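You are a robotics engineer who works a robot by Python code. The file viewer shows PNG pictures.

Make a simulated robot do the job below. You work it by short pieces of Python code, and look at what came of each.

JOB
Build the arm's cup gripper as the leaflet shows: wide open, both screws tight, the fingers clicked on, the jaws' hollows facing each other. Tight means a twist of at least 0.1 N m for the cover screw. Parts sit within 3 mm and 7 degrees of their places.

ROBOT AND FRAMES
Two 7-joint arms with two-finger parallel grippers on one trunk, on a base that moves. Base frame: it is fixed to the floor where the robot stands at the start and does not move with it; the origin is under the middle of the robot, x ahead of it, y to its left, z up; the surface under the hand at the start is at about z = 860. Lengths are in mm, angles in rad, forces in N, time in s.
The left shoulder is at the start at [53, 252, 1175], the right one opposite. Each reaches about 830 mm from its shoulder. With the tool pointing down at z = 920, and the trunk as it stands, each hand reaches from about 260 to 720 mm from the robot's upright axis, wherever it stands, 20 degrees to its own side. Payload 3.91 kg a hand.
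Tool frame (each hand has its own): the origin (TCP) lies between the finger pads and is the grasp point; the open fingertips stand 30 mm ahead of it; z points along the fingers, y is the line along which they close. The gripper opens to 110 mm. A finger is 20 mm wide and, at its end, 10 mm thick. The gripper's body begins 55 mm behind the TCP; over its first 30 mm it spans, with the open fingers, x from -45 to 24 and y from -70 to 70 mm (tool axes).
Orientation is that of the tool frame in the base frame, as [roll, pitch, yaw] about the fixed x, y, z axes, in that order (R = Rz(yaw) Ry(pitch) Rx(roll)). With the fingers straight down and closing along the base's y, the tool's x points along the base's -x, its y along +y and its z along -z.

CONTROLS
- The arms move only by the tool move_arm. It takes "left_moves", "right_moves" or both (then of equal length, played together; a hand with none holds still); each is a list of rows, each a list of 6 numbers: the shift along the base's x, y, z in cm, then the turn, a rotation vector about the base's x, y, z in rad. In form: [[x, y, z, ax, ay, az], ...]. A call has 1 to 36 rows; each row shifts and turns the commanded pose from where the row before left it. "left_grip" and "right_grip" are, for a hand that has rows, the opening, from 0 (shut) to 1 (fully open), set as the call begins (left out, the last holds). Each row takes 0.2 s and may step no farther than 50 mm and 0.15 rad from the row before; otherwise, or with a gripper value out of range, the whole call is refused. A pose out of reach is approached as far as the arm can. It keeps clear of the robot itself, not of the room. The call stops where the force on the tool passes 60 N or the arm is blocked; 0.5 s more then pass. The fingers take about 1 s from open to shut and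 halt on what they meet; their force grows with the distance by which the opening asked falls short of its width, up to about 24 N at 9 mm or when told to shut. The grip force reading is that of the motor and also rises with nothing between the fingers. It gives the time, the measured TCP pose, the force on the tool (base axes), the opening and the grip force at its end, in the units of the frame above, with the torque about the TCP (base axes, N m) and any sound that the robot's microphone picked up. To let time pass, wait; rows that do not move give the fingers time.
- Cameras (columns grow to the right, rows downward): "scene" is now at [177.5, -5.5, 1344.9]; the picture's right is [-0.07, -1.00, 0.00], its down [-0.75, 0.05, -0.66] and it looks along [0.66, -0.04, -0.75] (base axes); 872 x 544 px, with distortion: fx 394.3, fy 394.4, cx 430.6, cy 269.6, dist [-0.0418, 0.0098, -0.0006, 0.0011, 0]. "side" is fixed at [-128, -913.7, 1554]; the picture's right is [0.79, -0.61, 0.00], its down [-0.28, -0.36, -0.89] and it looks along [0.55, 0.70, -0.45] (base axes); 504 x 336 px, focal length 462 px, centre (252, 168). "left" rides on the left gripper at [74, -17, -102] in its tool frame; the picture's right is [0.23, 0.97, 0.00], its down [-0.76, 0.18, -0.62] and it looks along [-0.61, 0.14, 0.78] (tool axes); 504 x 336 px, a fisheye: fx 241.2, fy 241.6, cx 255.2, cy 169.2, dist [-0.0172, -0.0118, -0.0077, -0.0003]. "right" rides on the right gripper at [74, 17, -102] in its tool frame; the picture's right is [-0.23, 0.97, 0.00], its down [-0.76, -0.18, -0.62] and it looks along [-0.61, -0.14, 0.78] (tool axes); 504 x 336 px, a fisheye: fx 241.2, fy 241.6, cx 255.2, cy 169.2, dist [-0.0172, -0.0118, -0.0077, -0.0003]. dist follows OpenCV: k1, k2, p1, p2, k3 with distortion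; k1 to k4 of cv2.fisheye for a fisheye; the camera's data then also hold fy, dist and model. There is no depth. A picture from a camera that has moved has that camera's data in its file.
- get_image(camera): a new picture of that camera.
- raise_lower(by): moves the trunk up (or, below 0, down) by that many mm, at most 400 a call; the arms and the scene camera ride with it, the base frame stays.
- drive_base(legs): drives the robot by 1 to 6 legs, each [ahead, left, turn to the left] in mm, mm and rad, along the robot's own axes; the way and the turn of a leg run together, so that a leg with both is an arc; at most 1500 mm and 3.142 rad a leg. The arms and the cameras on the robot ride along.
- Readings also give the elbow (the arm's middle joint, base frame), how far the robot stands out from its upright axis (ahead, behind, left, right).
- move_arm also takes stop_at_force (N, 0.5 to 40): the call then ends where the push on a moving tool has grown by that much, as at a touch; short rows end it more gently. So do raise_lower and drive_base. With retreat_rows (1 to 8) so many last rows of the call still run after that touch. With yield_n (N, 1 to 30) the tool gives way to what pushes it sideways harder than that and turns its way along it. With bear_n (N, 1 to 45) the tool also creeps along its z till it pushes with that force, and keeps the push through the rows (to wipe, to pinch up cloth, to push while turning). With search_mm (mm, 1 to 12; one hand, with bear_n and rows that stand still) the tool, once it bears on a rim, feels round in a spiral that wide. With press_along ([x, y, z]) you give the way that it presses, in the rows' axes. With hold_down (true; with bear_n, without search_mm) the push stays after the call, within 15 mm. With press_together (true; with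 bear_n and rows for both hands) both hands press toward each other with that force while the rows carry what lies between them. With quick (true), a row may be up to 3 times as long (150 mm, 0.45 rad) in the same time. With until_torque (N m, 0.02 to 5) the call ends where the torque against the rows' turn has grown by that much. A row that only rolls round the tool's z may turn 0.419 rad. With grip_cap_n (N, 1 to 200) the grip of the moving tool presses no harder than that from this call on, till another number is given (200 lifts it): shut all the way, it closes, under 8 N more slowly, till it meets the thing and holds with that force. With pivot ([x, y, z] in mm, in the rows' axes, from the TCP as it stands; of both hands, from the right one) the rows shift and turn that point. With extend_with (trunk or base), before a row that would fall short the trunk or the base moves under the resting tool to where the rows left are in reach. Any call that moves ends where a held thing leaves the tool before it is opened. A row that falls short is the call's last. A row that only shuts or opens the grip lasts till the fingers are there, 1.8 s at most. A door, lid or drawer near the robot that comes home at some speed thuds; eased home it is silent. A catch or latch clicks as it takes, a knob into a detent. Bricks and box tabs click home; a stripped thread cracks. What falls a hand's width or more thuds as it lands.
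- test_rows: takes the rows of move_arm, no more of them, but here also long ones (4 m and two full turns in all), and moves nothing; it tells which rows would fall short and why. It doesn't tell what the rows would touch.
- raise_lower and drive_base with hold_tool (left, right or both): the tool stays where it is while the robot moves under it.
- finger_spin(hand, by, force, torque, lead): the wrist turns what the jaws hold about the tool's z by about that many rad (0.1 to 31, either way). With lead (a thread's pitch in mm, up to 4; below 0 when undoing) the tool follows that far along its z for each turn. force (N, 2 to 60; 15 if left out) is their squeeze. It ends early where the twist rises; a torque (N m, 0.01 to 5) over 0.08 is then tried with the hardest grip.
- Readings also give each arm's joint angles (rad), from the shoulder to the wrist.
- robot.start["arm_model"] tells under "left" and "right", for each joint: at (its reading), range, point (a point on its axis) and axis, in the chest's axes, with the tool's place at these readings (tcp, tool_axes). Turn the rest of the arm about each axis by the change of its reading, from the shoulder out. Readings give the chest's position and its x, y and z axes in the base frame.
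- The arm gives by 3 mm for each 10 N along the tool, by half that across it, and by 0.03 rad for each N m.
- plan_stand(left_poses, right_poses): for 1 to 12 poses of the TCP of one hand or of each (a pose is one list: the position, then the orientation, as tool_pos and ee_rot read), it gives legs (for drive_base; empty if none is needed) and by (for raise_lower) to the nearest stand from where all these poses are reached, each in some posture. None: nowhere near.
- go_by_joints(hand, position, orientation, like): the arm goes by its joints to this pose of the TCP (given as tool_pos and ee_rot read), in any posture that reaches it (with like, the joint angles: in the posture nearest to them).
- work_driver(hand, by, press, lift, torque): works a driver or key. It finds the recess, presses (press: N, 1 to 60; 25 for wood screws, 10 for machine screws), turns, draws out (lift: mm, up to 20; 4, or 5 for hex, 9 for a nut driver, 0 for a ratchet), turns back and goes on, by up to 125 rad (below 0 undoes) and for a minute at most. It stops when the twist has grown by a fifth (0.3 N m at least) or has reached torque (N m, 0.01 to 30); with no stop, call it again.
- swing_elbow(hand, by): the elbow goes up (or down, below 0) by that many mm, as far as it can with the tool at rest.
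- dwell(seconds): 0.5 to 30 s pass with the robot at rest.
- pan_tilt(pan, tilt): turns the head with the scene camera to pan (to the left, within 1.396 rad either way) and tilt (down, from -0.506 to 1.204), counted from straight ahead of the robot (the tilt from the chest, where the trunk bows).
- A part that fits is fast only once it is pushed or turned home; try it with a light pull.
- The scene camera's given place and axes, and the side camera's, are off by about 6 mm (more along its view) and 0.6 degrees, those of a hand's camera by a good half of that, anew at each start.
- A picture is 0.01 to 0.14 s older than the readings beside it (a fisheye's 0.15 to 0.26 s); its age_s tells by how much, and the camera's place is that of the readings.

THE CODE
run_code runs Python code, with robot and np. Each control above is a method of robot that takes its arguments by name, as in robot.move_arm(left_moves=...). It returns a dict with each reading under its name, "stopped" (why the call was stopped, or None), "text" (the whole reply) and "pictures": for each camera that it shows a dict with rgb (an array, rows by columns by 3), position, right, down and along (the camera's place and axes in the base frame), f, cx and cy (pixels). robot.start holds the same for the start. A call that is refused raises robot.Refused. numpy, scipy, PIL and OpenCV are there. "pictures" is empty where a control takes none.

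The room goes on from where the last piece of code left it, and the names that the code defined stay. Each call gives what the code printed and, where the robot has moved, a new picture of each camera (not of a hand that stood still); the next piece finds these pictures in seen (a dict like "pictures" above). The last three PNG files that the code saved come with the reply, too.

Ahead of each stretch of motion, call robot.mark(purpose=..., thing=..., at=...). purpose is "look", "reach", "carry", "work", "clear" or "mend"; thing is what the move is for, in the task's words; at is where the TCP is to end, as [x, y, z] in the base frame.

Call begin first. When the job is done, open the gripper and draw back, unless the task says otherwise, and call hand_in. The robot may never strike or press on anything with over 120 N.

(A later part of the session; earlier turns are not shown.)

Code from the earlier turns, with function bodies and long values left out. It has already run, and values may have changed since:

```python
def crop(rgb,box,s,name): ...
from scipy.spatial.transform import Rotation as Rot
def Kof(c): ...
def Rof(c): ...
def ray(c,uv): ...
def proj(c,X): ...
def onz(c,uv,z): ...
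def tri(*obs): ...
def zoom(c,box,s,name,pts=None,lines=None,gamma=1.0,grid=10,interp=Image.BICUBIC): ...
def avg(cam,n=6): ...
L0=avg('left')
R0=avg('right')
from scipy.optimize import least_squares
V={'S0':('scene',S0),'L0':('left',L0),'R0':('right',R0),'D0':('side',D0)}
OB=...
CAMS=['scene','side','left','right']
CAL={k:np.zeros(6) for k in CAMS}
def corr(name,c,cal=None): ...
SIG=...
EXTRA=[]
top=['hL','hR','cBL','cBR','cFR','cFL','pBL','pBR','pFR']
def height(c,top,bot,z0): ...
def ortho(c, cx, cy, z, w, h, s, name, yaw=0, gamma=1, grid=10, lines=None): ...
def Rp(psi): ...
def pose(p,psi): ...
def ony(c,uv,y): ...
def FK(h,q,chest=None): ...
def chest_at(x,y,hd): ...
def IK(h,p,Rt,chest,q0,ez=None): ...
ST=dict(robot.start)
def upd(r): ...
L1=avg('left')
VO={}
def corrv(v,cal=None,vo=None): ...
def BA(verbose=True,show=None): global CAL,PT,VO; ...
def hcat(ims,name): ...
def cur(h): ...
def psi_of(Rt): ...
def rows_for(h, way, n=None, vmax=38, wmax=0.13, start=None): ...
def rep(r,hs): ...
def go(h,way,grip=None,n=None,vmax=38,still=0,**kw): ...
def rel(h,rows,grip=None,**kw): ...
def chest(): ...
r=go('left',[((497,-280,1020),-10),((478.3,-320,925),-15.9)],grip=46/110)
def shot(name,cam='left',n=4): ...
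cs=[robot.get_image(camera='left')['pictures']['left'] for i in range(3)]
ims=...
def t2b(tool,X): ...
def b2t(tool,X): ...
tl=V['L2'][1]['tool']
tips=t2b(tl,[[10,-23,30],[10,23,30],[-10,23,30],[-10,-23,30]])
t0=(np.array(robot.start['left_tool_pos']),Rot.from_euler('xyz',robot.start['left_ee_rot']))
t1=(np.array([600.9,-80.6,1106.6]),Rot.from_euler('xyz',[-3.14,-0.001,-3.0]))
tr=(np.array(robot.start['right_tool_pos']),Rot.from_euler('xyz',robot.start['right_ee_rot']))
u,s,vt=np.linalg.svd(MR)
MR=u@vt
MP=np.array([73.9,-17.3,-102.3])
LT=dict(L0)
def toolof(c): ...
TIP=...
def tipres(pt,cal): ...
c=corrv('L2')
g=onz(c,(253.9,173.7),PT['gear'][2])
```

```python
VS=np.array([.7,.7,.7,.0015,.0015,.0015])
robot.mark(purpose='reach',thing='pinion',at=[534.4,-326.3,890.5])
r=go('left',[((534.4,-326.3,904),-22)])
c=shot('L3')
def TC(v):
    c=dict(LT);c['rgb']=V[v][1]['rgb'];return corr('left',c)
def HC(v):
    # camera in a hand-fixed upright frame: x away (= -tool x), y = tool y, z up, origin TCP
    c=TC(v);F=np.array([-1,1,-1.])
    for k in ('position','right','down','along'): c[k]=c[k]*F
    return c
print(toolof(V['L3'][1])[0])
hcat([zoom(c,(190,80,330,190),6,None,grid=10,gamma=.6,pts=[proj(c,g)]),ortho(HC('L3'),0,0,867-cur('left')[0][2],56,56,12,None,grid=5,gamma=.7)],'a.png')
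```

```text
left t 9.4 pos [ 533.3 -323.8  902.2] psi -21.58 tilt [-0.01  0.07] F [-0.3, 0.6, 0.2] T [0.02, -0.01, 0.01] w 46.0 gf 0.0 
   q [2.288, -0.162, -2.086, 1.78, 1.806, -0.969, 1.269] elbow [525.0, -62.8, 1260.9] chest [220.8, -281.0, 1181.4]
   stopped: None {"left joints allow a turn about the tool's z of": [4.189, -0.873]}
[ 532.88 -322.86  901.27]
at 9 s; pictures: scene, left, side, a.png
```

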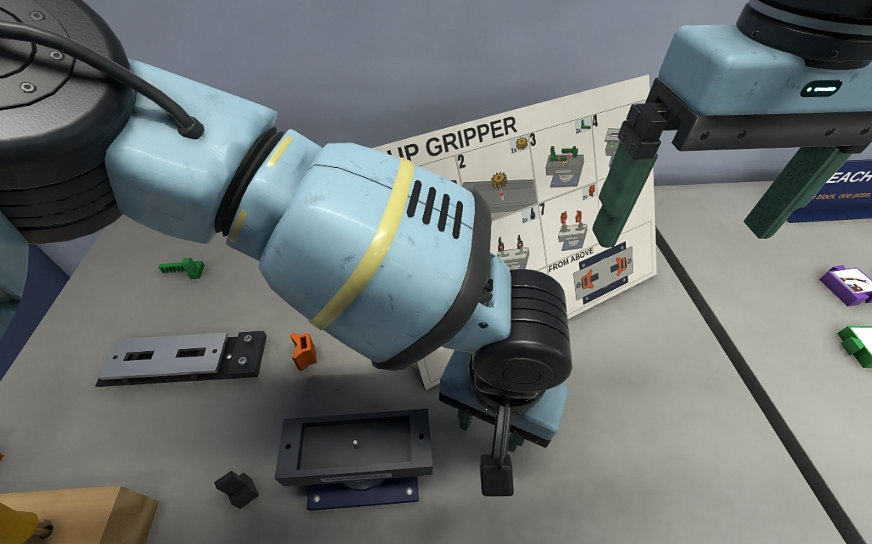

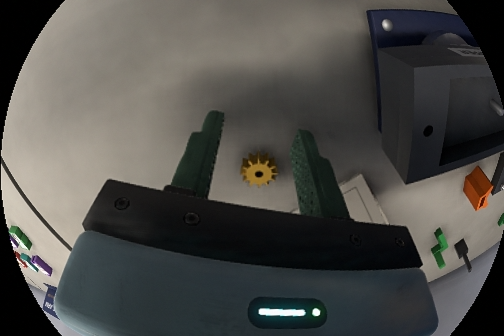

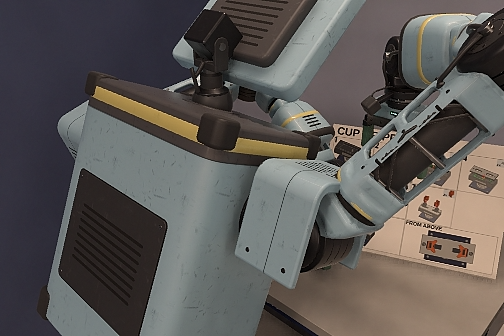

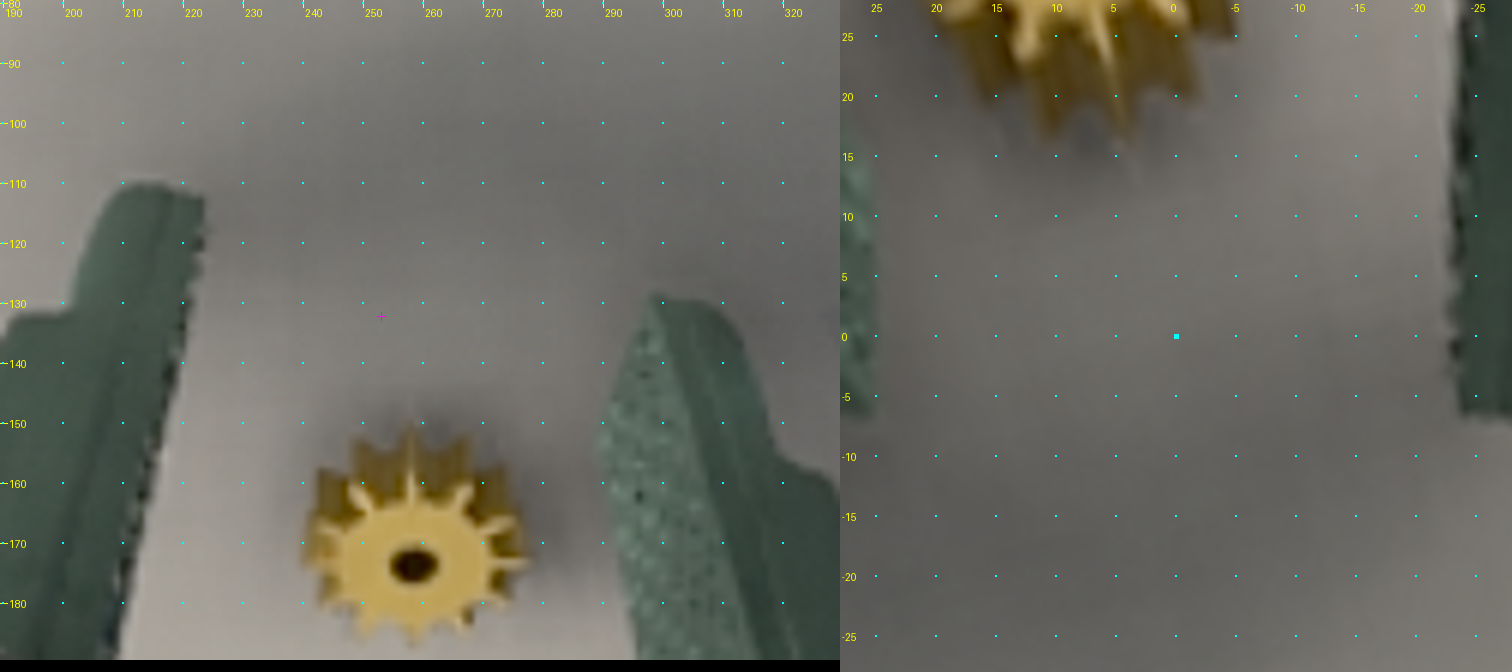

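```python
c=shot('L3')
g=onz(c,(258.4,173.7),867);print(g, 'hole',onz(c,(428.3,131),929.6),PT['hR'])
hcat([zoom(c,(200,0,504,240),3,None,grid=20,gamma=.6,pts=proj(c,list(PT.values()))),ortho(c,g[0],g[1],g[2],44,44,15,None,yaw=0,grid=5)],'a.png')
cr=robot.get_image(camera='right')['pictures']['right'];zoom(cr,(150,0,504,200),4,'b.png',grid=20,pts=[proj(corr('right',cr),g)])
```

```text
[ 569.32 -327.59  867.  ] hole [ 505.37 -247.    929.6 ] [ 506.2  -248.13  929.5 ]
at 9 s; pictures: a.png, b.png
```

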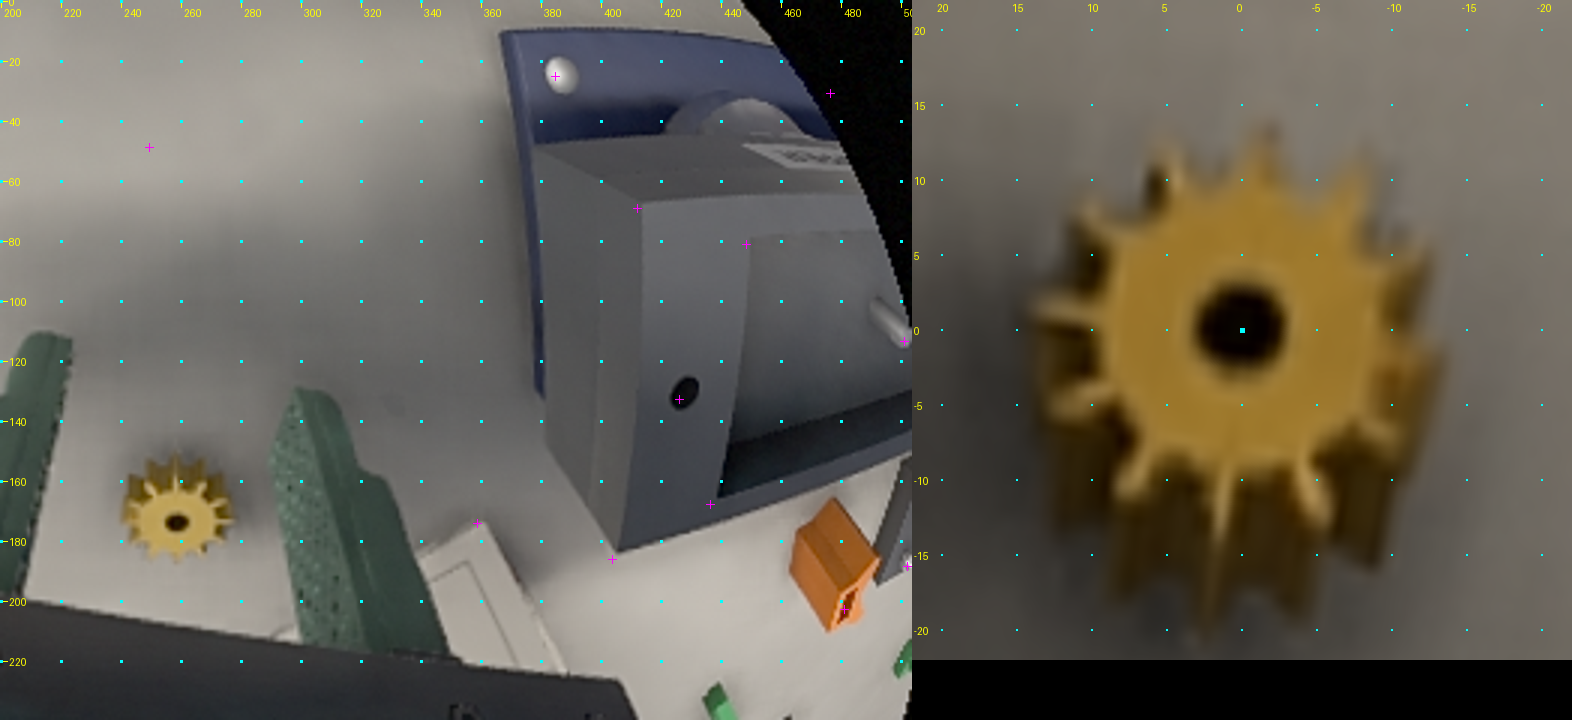

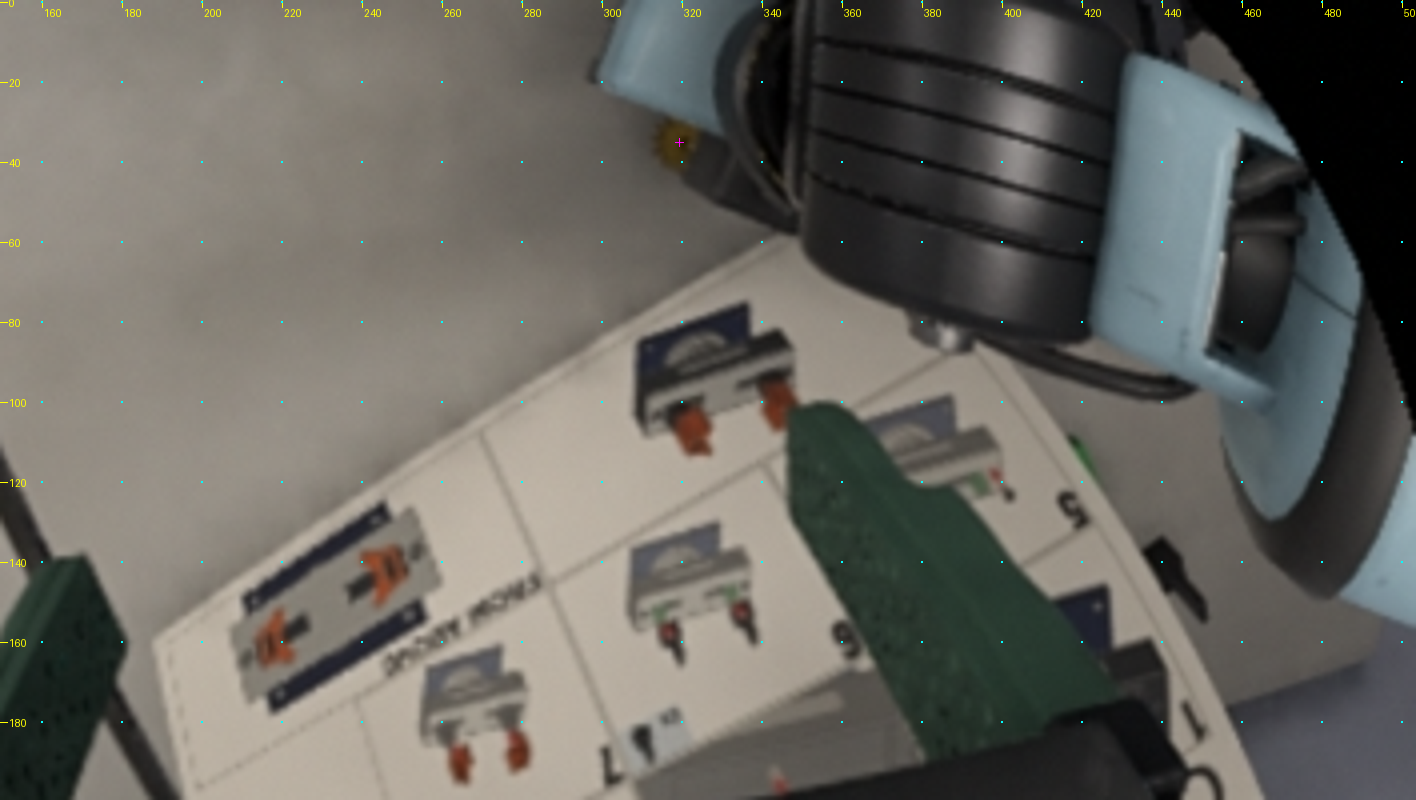

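```python
robot.mark(purpose='reach',thing='pinion',at=[569.5,-328,891])
r=go('left',[((562,-327.3,901),3),((569.6,-328.2,893),8.9)])
c=shot('L4')
print(toolof(V['L4'][1])[0])
hcat([zoom(c,(190,80,330,190),6,None,grid=10,gamma=.6,pts=[proj(c,g)]),ortho(HC('L4'),0,0,867-cur('left')[0][2],56,56,12,None,grid=5,gamma=.7)],'a.png')
```

```text
left t 11.2 pos [ 570.7 -326.8  890.9] psi 8.63 tilt [-0.27 -0.39] F [-0.2, 0.1, -0.5] T [-0.02, 0.03, 0.0] w 46.0 gf 0.1 
   q [2.217, -0.169, -2.098, 1.641, 1.81, -0.997, 1.684] elbow [527.4, -65.0, 1240.0] chest [219.2, -282.9, 1183.7]
   stopped: None {"left joints allow a turn about the tool's z of": [4.712, -1.047]}
[ 568.78 -327.94  890.55]
at 11 s; pictures: scene, left, side, a.png
```

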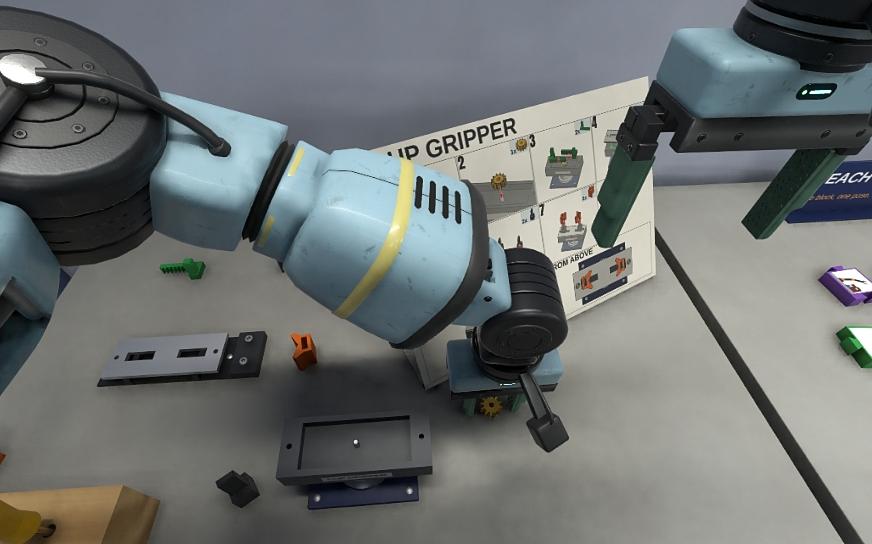

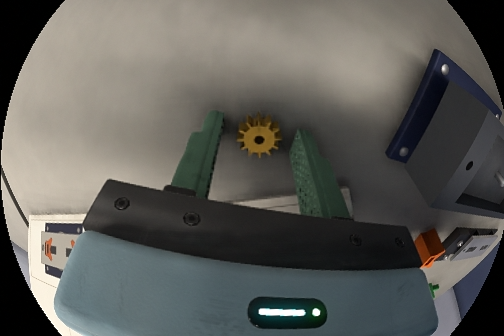

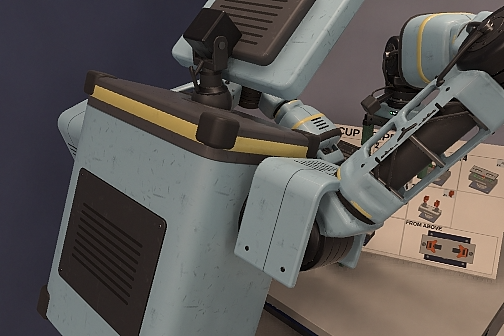

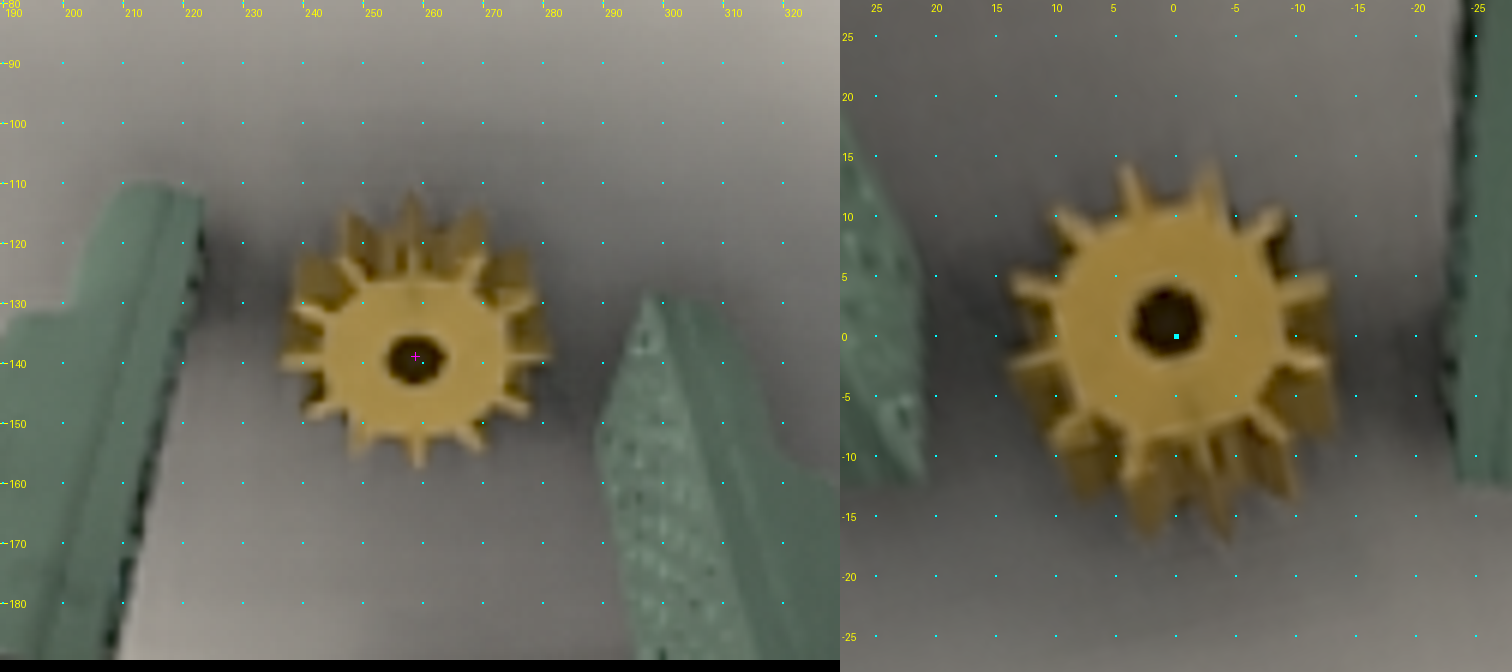

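```python
r=rel('left',[[0,0,0]],grip=0)
assert 20<ST['left_width']<30
c=shot('L5')
HY=np.radians(8.4);HYd=8.4
HA=np.array([np.cos(HY),np.sin(HY),0]);HB=np.array([-np.sin(HY),np.cos(HY),0])
HCEN=(PT['hL']+PT['hR'])/2
def H(a,b,z): return np.r_[(HCEN+a*HA+b*HB)[:2],z]
robot.mark(purpose='carry',thing='pinion',at=H(0,0,952).tolist())
r=go('left',[((560,-322,945),6),((525,-265,985),0),(H(0,-8,980),-6),(H(0,0,970),-6.6)],vmax=32)
c=shot('L6');shot('S6','scene')
zoom(c,(120,50,400,210),5.6,'a.png',grid=10,gamma=.6,pts=proj(c,list(PT.values())))
hcat([zoom(V[v][1],(225,105,295,170),11,None,grid=10,gamma=.7) for v in ('L5','L6')],'b.png')
c=corrv('S6');zoom(c,(265,390,445,510),8,'c.png',grid=10,gamma=.6,pts=proj(c,list(PT.values())))
```

```text
left t 11.7 pos [ 570.6 -326.7  890.5] psi 8.63 tilt [-0.27 -0.39] F [0.4, 0.5, 0.5] T [0.02, -0.01, -0.02] w 25.8 gf 24.4 
   q [2.217, -0.169, -2.098, 1.641, 1.81, -0.997, 1.684] elbow [526.5, -65.2, 1242.3] chest [219.2, -283.0, 1183.5]
   stopped: None {'left_mean force': [-0.07, 0.04, 0.08], 'right_mean force': [0.09, 0.3, -0.34], "left joints allow a turn about the tool's z of": [4.712, -1.047]}
left t 14.2 pos [ 494.1 -183.5  971.6] psi -6.68 tilt [ 0.14 -0.07] F [-0.6, 0.3, 0.6] T [0.01, 0.03, 0.01] w 25.8 gf 24.0 
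   q [2.45, 0.298, -2.058, 2.253, 1.751, -1.044, 1.531] elbow [483.2, 80.5, 1313.3] chest [221.1, -281.0, 1181.8]
   stopped: None {"left joints allow a turn about the tool's z of": [4.538, -1.745]}
at 14 s; pictures: scene, left, side, a.png, b.png, c.png
```

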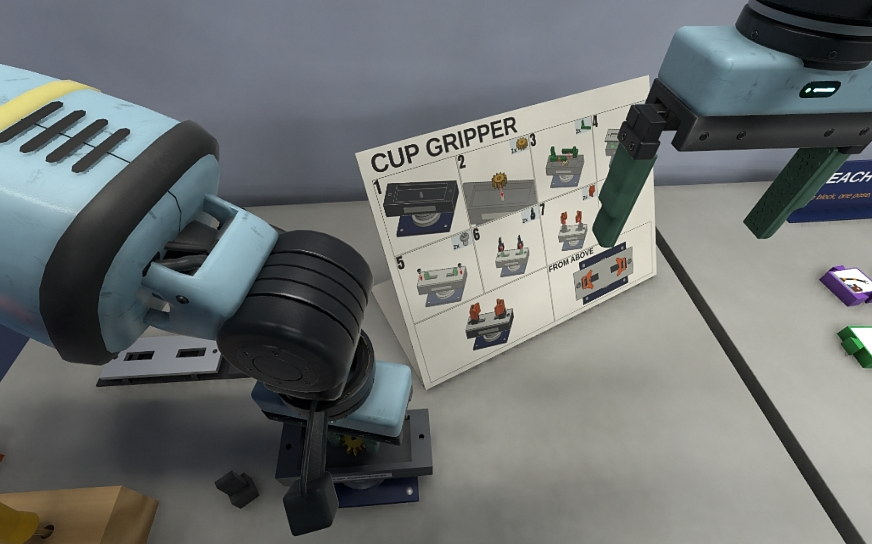

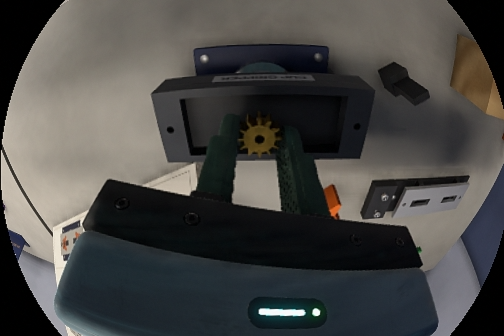

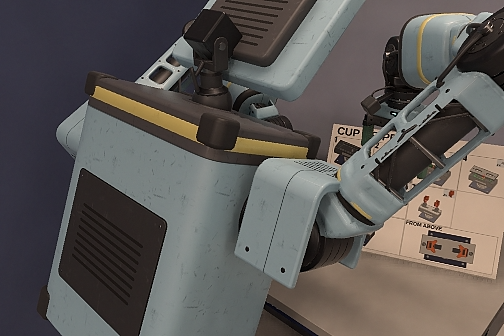

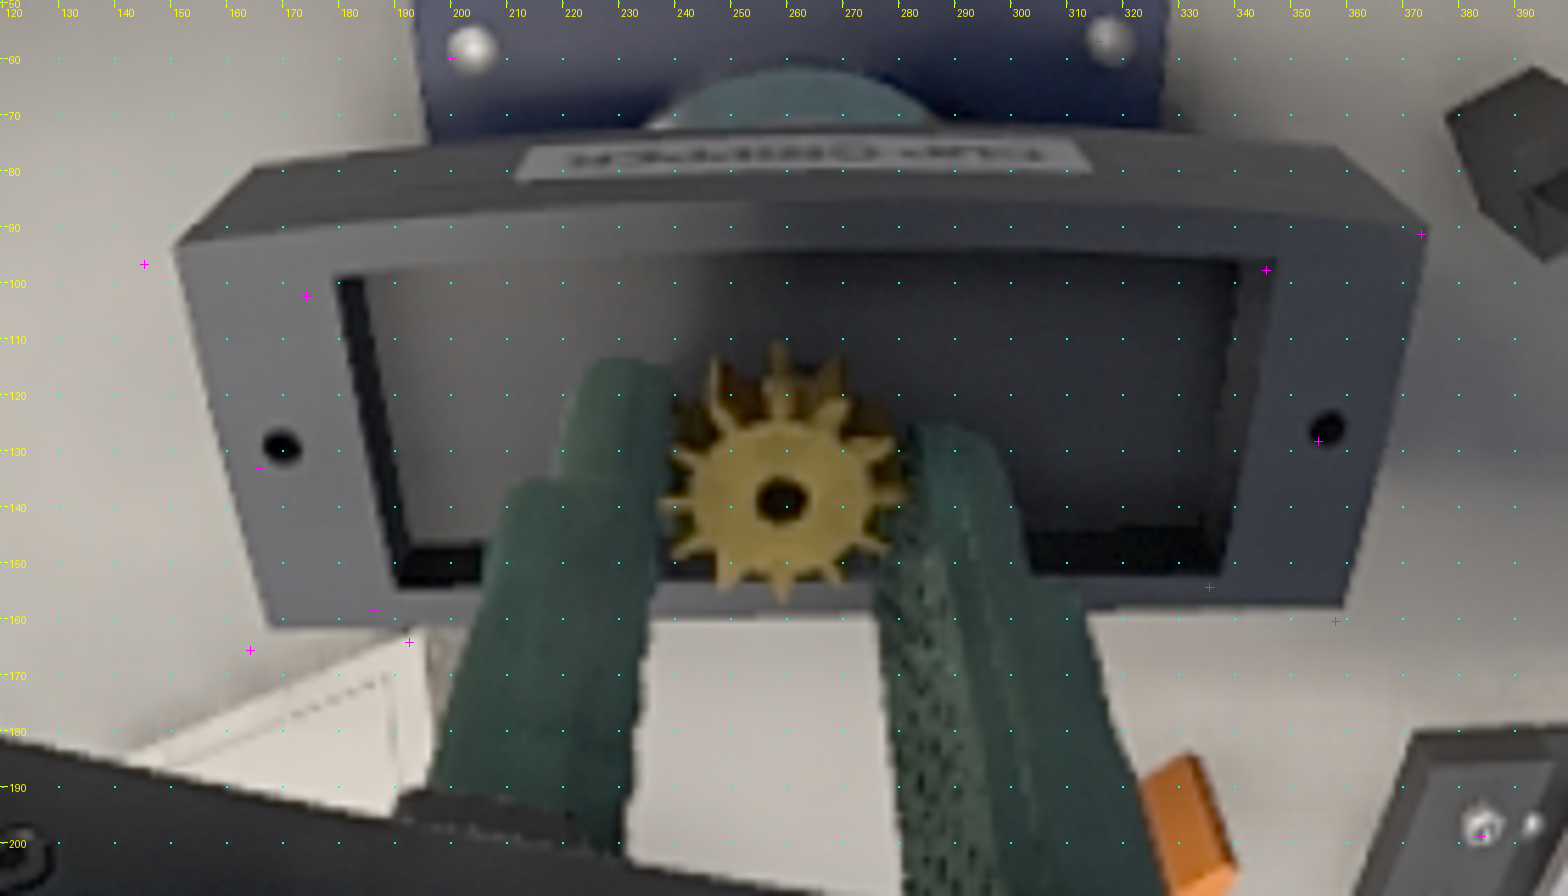

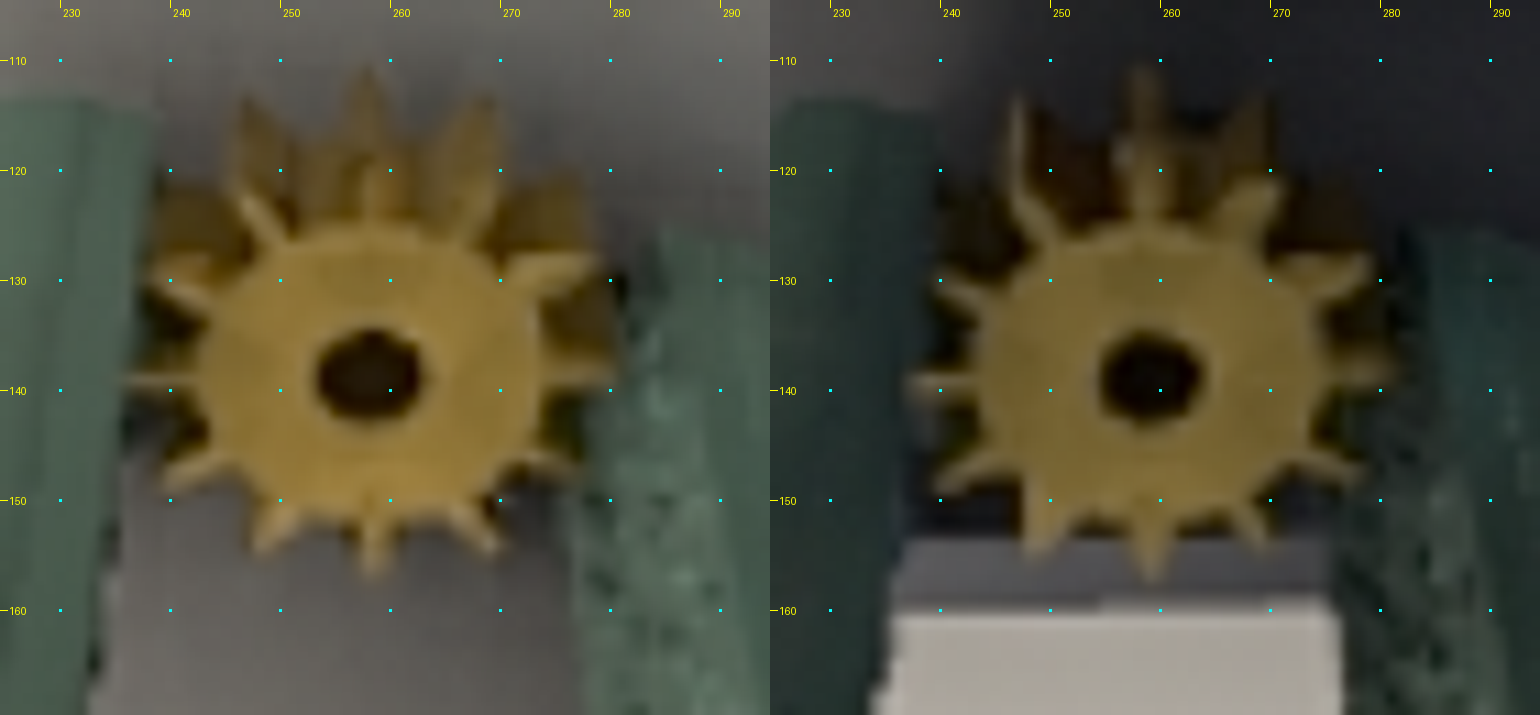

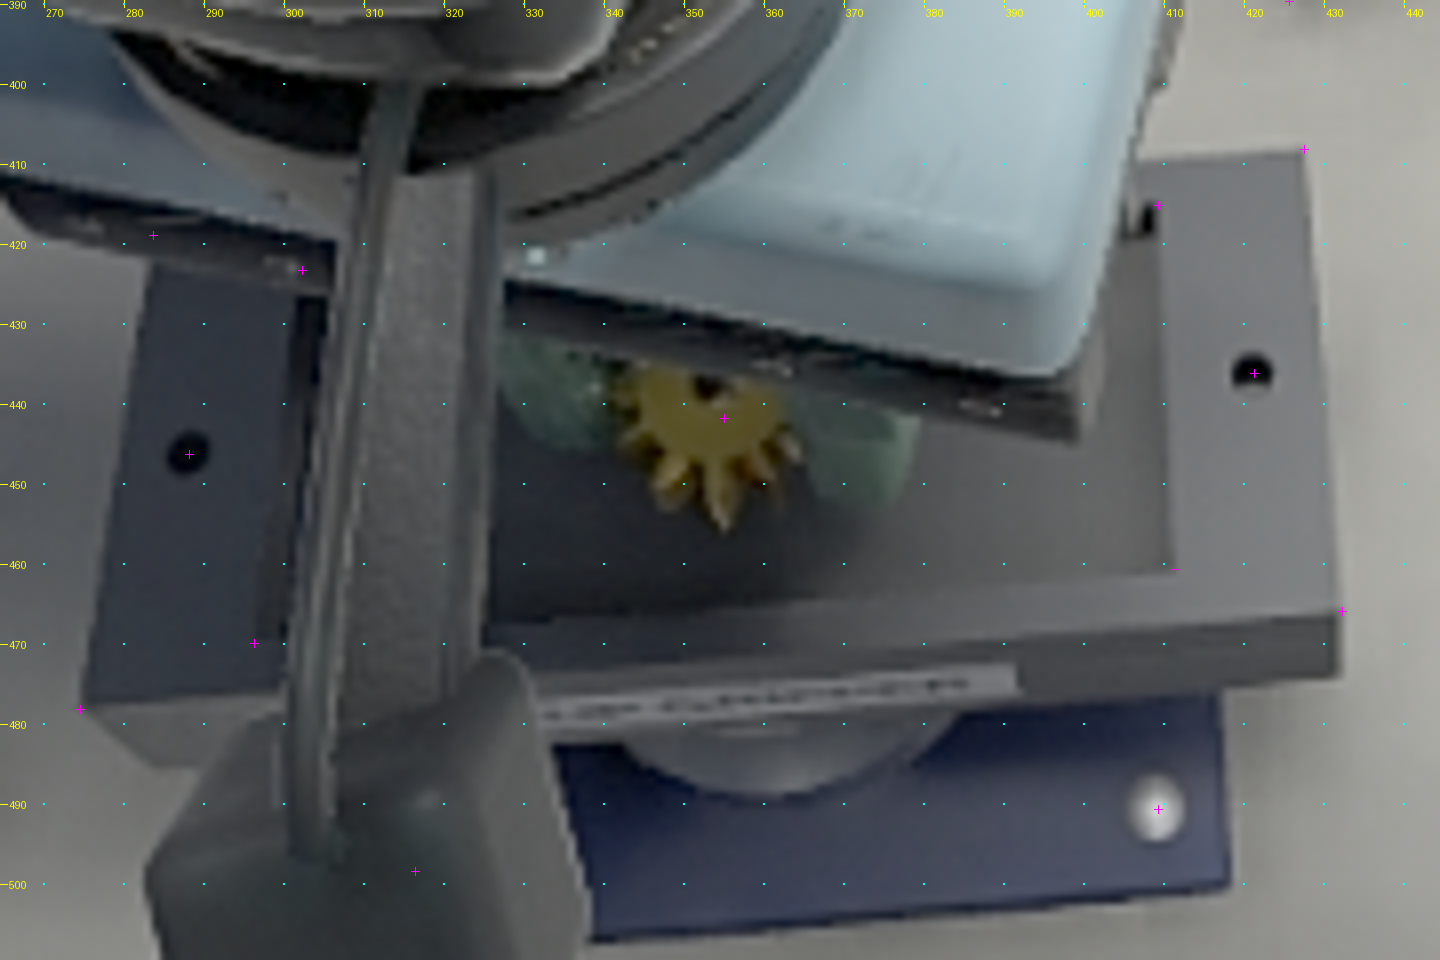

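```python
OB['L6']=dict(hR=(169.8,129.2),hL=(356.4,126),cFR=(150.3,93.2),cFL=(375,89.6),cBR=(167.7,161.7),cBL=(359.4,158.2),pFR=(179,99.2),pFL=(347.6,96.1),pBR=(190.3,154.8),pBL=(337.5,152.2),bFR=(203.8,58.2),bFL=(317.8,56.8),g6=(259.1,138.8),s2=(384.3,197.4))
OB['S6']=dict(hL=(287.9,446.2),hR=(420.9,436),g6=(353,436.8),cBR=(427.4,408.2),cFR=(432,466),cFL=(274.4,478),bFR=(409,490.6))
VS=np.array([.9,.9,.9,.002,.002,.002])
BA(show=['hL','hR','g6','pin','wFRb','postA','postB','gear'])
HCEN=(PT['hL']+PT['hR'])/2
HY=np.arctan2(PT['hR'][0]-PT['hL'][0],PT['hL'][1]-PT['hR'][1]);HYd=np.degrees(HY);print(HYd)
HA=np.array([np.cos(HY),np.sin(HY),0]);HB=np.array([-np.sin(HY),np.cos(HY),0])
def toH(X): d=np.array(X)-HCEN; return np.array([d@HA,d@HB,d[2]])
for n in top+['pFL','g6','pin','bFL','bFR']: print(n,toH(PT[n]))
HM=dict(hL=(0,67,0),hR=(0,-67,0),cFL=(-29,76,0),cFR=(-29,-76,0),cBL=(29,76,0),cBR=(29,-76,0),pFL=(-22.8,56,0),pFR=(-22.8,-56,0),pBL=(22.8,56,0),pBR=(22.8,-56,0))
def pnp(c,model,obs,x0,tilt=.004):
    ns=[n for n in obs if n in model];M=np.array([model[n] for n in ns],float);U=np.array([obs[n] for n in ns])
    def T(x,M): return (Rot.from_rotvec([x[4],x[5],0])*Rot.from_rotvec([0,0,x[3]])).apply(M)+x[:3]
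    s=least_squares(lambda x:np.r_[(proj(c,T(x,M))-U).ravel()/.3,x[4:]/tilt],np.r_[x0[:3],np.radians(x0[3]),0,0])
    print('pnp',s.x[:3],np.degrees(s.x[3:]),'rms %.2f'%(np.sqrt(np.mean(s.fun[:-2]**2))*.3))
    return s.x,lambda M:T(s.x,np.array(M,float))
x,T=pnp(HC('L6'),HM,OB['L6'],[0,0,-40,15])
for z in (-22,-23,-24,-25): print(onz(HC('L6'),(259.1,138.8),z))
```

```text
scene [ 0.61 -3.4   9.13] [-0.29  0.34  0.52] sd [1.04 1.13 1.12]
side [-0.63 -2.4   2.79] [-0.19  0.06  0.04] sd [2.52 2.63 3.06]
left [-2.14 -0.48  0.05] [-0.05  0.16 -0.23] sd [0.34 0.38 0.61]
right [-0.67 -0.6   6.57] [ 0.02  0.03 -0.02] sd [1.09 1.18 1.3 ]
g6 [ 492.14 -185.42  954.26] [1.07 0.69 1.78]
gear [ 479.76 -319.93  867.25] [0.81 0.79 1.14]
hL [ 486.16 -115.17  929.8 ] [0.66 0.65 0.84]
hR [ 505.6  -247.72  929.69] [0.7  0.66 0.85]
pin [ 495.82 -181.32  928.72] [0.68 0.66 0.88]
postA [771.11 -72.64 892.71] [1.4  0.88 1.43]
postB [759.21 143.72 891.99] [1.48 1.23 1.49]
wFRb [368.48  28.89 858.55] [0.84 0.81 1.08]
S0 rms 0.16 [ 0.3  0.6  0.2 -0.3  0.1 -0.6] {}
R0 rms 0.26 [ 1.2 -0.3 -0.9 -0.5  0.1  0.1] {'fingN': [0.2, 0.9]}
L0 rms 0.28 [ 0.3  0.3 -0.4  0.6 -0.4 -0.1] {'leaf': [-0.8, 0.0], 'jaw1': [0.7, 0.8]}
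D0 rms 0.22 [ 0.   0.1  0.1 -0.1  0.1 -0.1] {}
S1 rms 0.13 [ 0.1 -0.2 -0.1  0.3  0.2  0.1] {}
L1 rms 0.35 [-1.5  2.6 -0.1  0.7  0.7  0.1] {'vFR': [1.3, 0.3]}
R1 rms 0.21 [-1.   0.   0.4  0.5  0.1 -0. ] {}
L2 rms 0.11 [-0.2 -0.4 -0.2  0.2 -0.2 -0.5] {}
L6 rms 0.19 [ 0.7 -1.7  3.3 -1.6 -0.2  1.8] {}
S6 rms 0.35 [-0.1 -0.4 -0.1  0.1 -0.   0.1] {'g6': [1.2, 0.4]}
8.344192029565479
hL [-0.   66.99  0.05]
hR [ -0.   -66.99  -0.05]
cBL [28.57 75.87  0.14]
cBR [ 28.58 -75.67   0.04]
cFR [-29.18 -75.73   0.  ]
cFL [-29.04  75.93  -0.01]
pBL [22.54 55.71  0.15]
pBR [ 22.71 -55.79   0.05]
pFR [-22.59 -55.75   0.01]
pFL [-22.97  55.92   0.3 ]
g6 [-4.27 -3.39 24.51]
pin [-0.04  0.13 -1.02]
bFL [-35.22  50.   -65.67]
bFR [-35.18 -50.28 -66.17]
pnp [  0.7    4.56 -43.25] [14.91  0.04  0.08] rms 0.20
[ -0.56   0.37 -22.  ]
[  0.03   0.53 -23.  ]
[  0.62   0.69 -24.  ]
[  1.21   0.85 -25.  ]
at 14 s; pictures: none, as the robot has not moved
```

```python
OB.pop('L6');OB.pop('S6')
r=upd(robot.dwell(seconds=0.5));rep(r,'left')
c=shot('L6');shot('S6','scene')
zoom(c,(120,50,400,210),5.6,'a.png',grid=10,gamma=.6)
c=corrv('S6');zoom(c,(325,420,385,465),20,'c.png',grid=5,gamma=.6,pts=proj(c,[H(0,0,z) for z in (940,950)]))
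```

```text
left t 14.7 pos [ 494.3 -182.8  970.4] psi -6.68 tilt [ 0.14 -0.07] F [0.9, 0.1, -0.3] T [0.04, 0.01, 0.01] w 25.8 gf 24.2 
   q [2.452, 0.3, -2.058, 2.253, 1.752, -1.044, 1.531] elbow [484.2, 84.1, 1312.3] chest [221.1, -281.2, 1181.8]
   stopped: None {'left_mean force': [0.22, -0.11, -0.51], 'right_mean force': [0.13, -0.16, 0.04]}
at 15 s; pictures: scene, side, a.png, c.png
```

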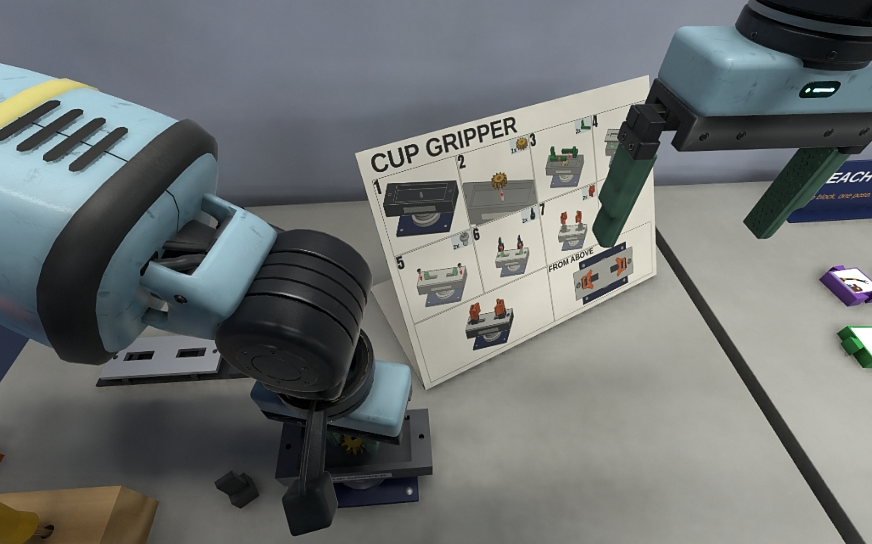

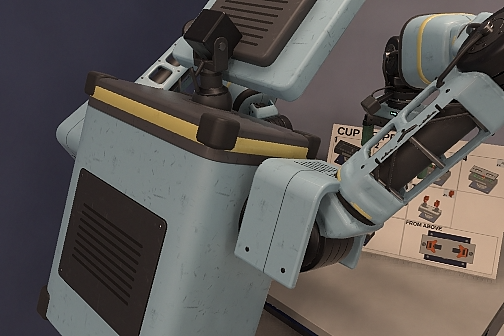

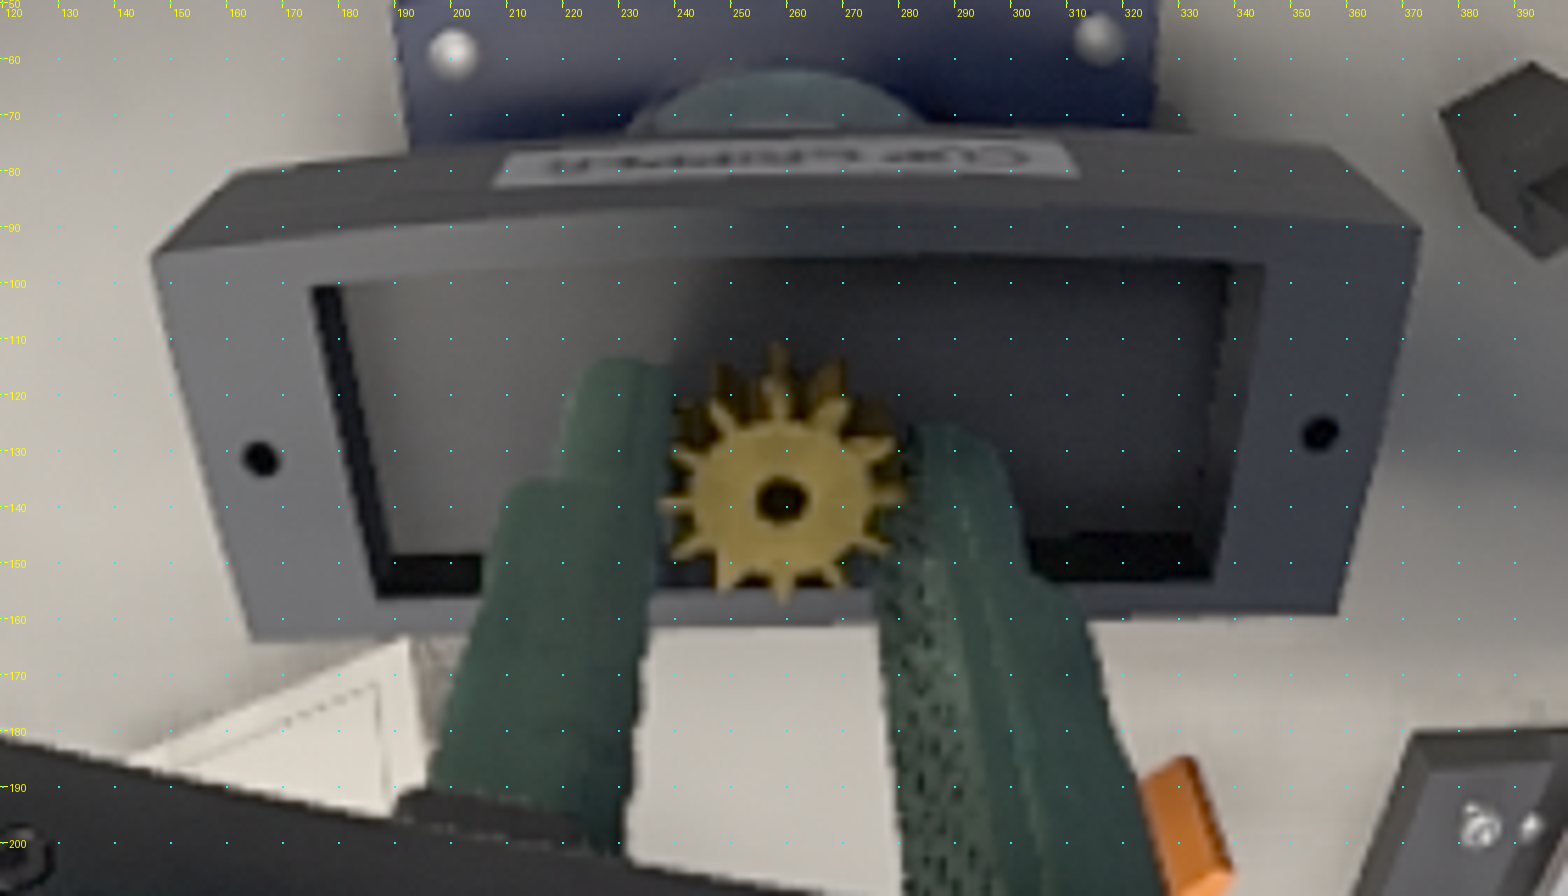

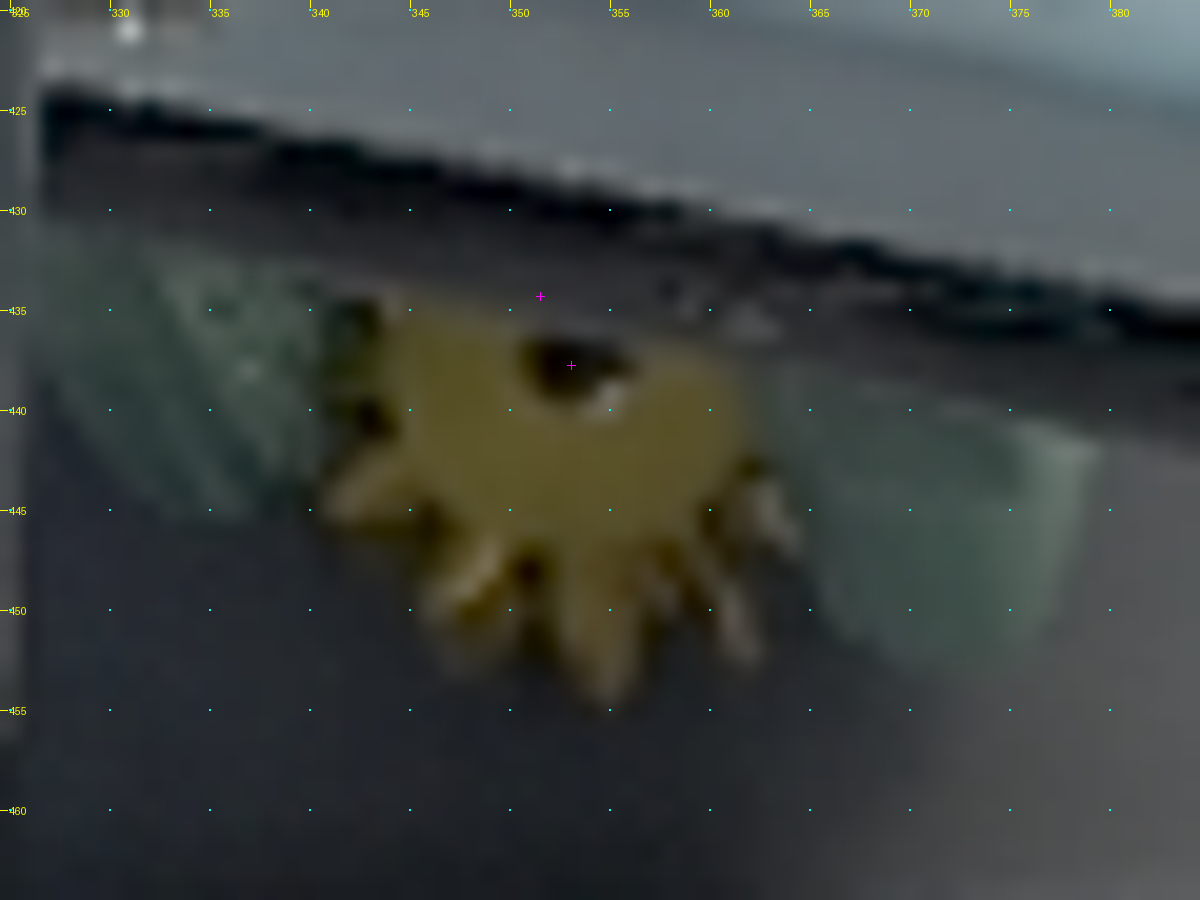

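```python
OB['L6']=dict(hR=(166.2,131.4),hL=(355.2,127),cFR=(146.3,95.2),cFL=(373.7,90.2),cBR=(164.5,164),cBL=(358.3,159.3),pFR=(175,100.8),pFL=(346,96.7),pBR=(186.9,156.5),pBL=(336.2,153.2),bFR=(200.4,59),bFL=(316,56.5),g6=(259.1,138.8),s2=(384,197.4))
OB['S6']=dict(hL=(287.9,446.2),hR=(420.9,436),g6=(353.2,437.1),cBR=(427.4,408.2),cFR=(432,466),cFL=(274.4,478),bFR=(409,490.6))
VSC={'L1':4,'R1':4}
def BA(verbose=True,show=None):
    global CAL,PT,VO,HCEN,HY,HYd,HA,HB
    names=sorted({n for v in OB for n in OB[v] if sum(n in OB[w] for w in OB)>1}); vs=list(OB); k0=24+6*len(vs)
    W=np.array([VS*VSC.get(v,1) for v in vs])
    X0=[tri(*[(corrv(v),OB[v][n]) for v in OB if n in OB[v]])[0] for n in names]
    def unpack(x):
        return {k:x[6*i:6*i+6]*SIG[k] for i,k in enumerate(CAMS)},dict(zip(vs,x[24:k0].reshape(-1,6)*W)),dict(zip(names,x[k0:].reshape(-1,3)))
    def res(x,out=None):
        cal,vo,pt=unpack(x); r=[x[:k0]]
        for v in OB:
            ns=[n for n in OB[v] if n in pt]
            if not ns: continue
            e=proj(corrv(v,cal,vo),[pt[n] for n in ns])-np.array([OB[v][n] for n in ns])
            if out is not None: out[v]=dict(zip(ns,e))
            r.append(e.ravel()/0.3)
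        for f in EXTRA: r.append(np.atleast_1d(f(pt,cal)))
        return np.concatenate(r)
    s=least_squares(res,np.r_[np.concatenate([CAL[k]/SIG[k] for k in CAMS]),np.concatenate([VO.get(v,np.zeros(6))/w for v,w in zip(vs,W)]),np.ravel(X0)],loss='soft_l1',f_scale=2,max_nfev=12)
    CAL,VO,PT=unpack(s.x); o={}; res(s.x,o)
    sd=np.sqrt(np.diag(np.linalg.inv(s.jac.T@s.jac)))
    HCEN=(PT['hL']+PT['hR'])/2;HY=np.arctan2(PT['hR'][0]-PT['hL'][0],PT['hL'][1]-PT['hR'][1]);HYd=np.degrees(HY)
    HA=np.array([np.cos(HY),np.sin(HY),0]);HB=np.array([-np.sin(HY),np.cos(HY),0])
    if verbose:
        for i,k in enumerate(CAMS): print(k,CAL[k][:3],np.degrees(CAL[k][3:]),'sd',sd[6*i:6*i+3]*SIG[k][:3])
        for i,n in enumerate(names):
            if show is None or n in show: print(n,PT[n],sd[k0+3*i:k0+3+3*i])
        for v in o: print(v,'rms',np.sqrt(np.mean(np.square(list(o[v].values())))).round(2),(VO[v]/VS).round(1),{n:e.round(1).tolist() for n,e in o[v].items() if abs(e).max()>.8})
        print('housing',HCEN,HYd)
BA(show=['hL','hR','g6','pin','wFRb','postA','postB','gear'])
print(toH(PT['g6']))
HM=dict(hL=(0,67,0),hR=(0,-67,0),cFL=(-28.8,75.9,0),cFR=(-28.8,-75.9,0),cBL=(28.8,75.9,0),cBR=(28.8,-75.9,0),pFL=(-22.7,55.8,0),pFR=(-22.7,-55.8,0),pBL=(22.7,55.8,0),pBR=(22.7,-55.8,0))
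x,T=pnp(HC('L6'),HM,OB['L6'],[0,0,-40,15])
for z in (-22,-23,-24,-25): print(onz(HC('L6'),(259.1,138.8),z))
print(toolof(corrv('L6'))[0],toolof(V['L6'][1])[0],toolof(V['L5'][1])[0])
```

```text
scene [ 0.58 -3.61  8.55] [-0.3   0.37  0.48] sd [1.02 1.15 1.15]
side [-0.77 -2.89  3.66] [-0.2   0.05  0.  ] sd [2.56 2.68 3.19]
left [-2.17 -0.63  0.03] [-0.1   0.16 -0.21] sd [0.34 0.39 0.61]
right [-0.63 -0.02  6.93] [ 0.02 -0.03 -0.08] sd [1.21 1.19 1.36]
g6 [ 493.43 -183.65  949.42] [0.94 0.64 1.46]
gear [ 479.25 -320.08  868.43] [0.84 0.78 1.11]
hL [ 485.61 -115.49  930.79] [0.69 0.62 0.81]
hR [ 505.09 -247.91  930.71] [0.73 0.64 0.82]
pin [ 495.26 -181.6   929.69] [0.72 0.63 0.85]
postA [770.11 -73.05 893.79] [1.49 0.89 1.43]
postB [758.37 143.06 892.81] [1.62 1.25 1.52]
wFRb [368.19  28.37 859.09] [0.85 0.79 0.99]
S0 rms 0.16 [ 0.4  0.3 -0.  -0.4  0.  -0.6] {}
R0 rms 0.26 [ 0.5 -0.3 -0.4 -0.2  0.2  0.1] {'fingN': [0.2, 0.9]}
L0 rms 0.27 [ 0.   0.   0.1 -0.1 -0.1  0. ] {'leaf': [-0.8, 0.0]}
D0 rms 0.22 [ 0.   0.1  0.1 -0.1  0.1 -0. ] {}
S1 rms 0.13 [ 0.1 -0.3 -0.1  0.4  0.2  0.2] {}
L1 rms 0.31 [-3.4  4.2  1.1 -1.7  0.1 -0.9] {'vFR': [1.1, 0.3]}
R1 rms 0.18 [-3.9  0.8  0.9  0.7 -1.4 -0.5] {}
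L2 rms 0.11 [-0.4 -0.5  0.7  0.1 -0.  -0. ] {}
L6 rms 0.15 [ 0.   0.3  0.   0.3 -0.2  0.9] {}
S6 rms 0.11 [-0.1 -0.1  0.1  0.   0.   0.1] {}
housing [ 495.35 -181.7   930.75] 8.367567610311047
[-2.18 -1.65 18.67]
pnp [  0.84   2.51 -40.54] [15.08 -0.08 -0.  ] rms 0.14
[ -0.59   0.35 -22.  ]
[  0.     0.51 -23.  ]
[  0.59   0.67 -24.  ]
[  1.18   0.83 -25.  ]
[ 493.99 -186.05  970.87] [ 494.05 -184.71  971.11] [ 568.61 -327.88  890.12]
at 15 s; pictures: none, as the robot has not moved
```

```python
def h2b(d,h='left'): return Rot.from_euler('z',psi_of(cur(h)[1]),degrees=True).apply(d)
robot.mark(purpose='carry',thing='pinion',at=H(0,0,951).tolist())
r=rel('left',[h2b([1.5,2.2,-4]).tolist()]+[[0,0,-2]]*9,stop_at_force=4)
```

```text
left t 16.3 pos [ 497.2 -181.4  963.7] psi -6.68 tilt [ 0.14 -0.07] F [0.4, 0.2, 0.5] T [-0.01, -0.02, 0.0] w 25.8 gf 24.3 
   q [2.435, 0.304, -2.072, 2.244, 1.73, -1.038, 1.525] elbow [486.1, 85.5, 1303.5] chest [220.9, -281.2, 1181.8]
   stopped: stopped in row 6 (left hand): the force on the tool changed by as much as was asked; the commanded pose now lies on the row's line, as far along as the tool got {"left joints allow a turn about the tool's z of": [4.538, -1.745], 'stopped in row 6 (left hand)': "the force on the tool changed by as much as was asked; the commanded pose now lies on the row's line, as far along as the tool got"}
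at 16 s; pictures: scene, left, side
```

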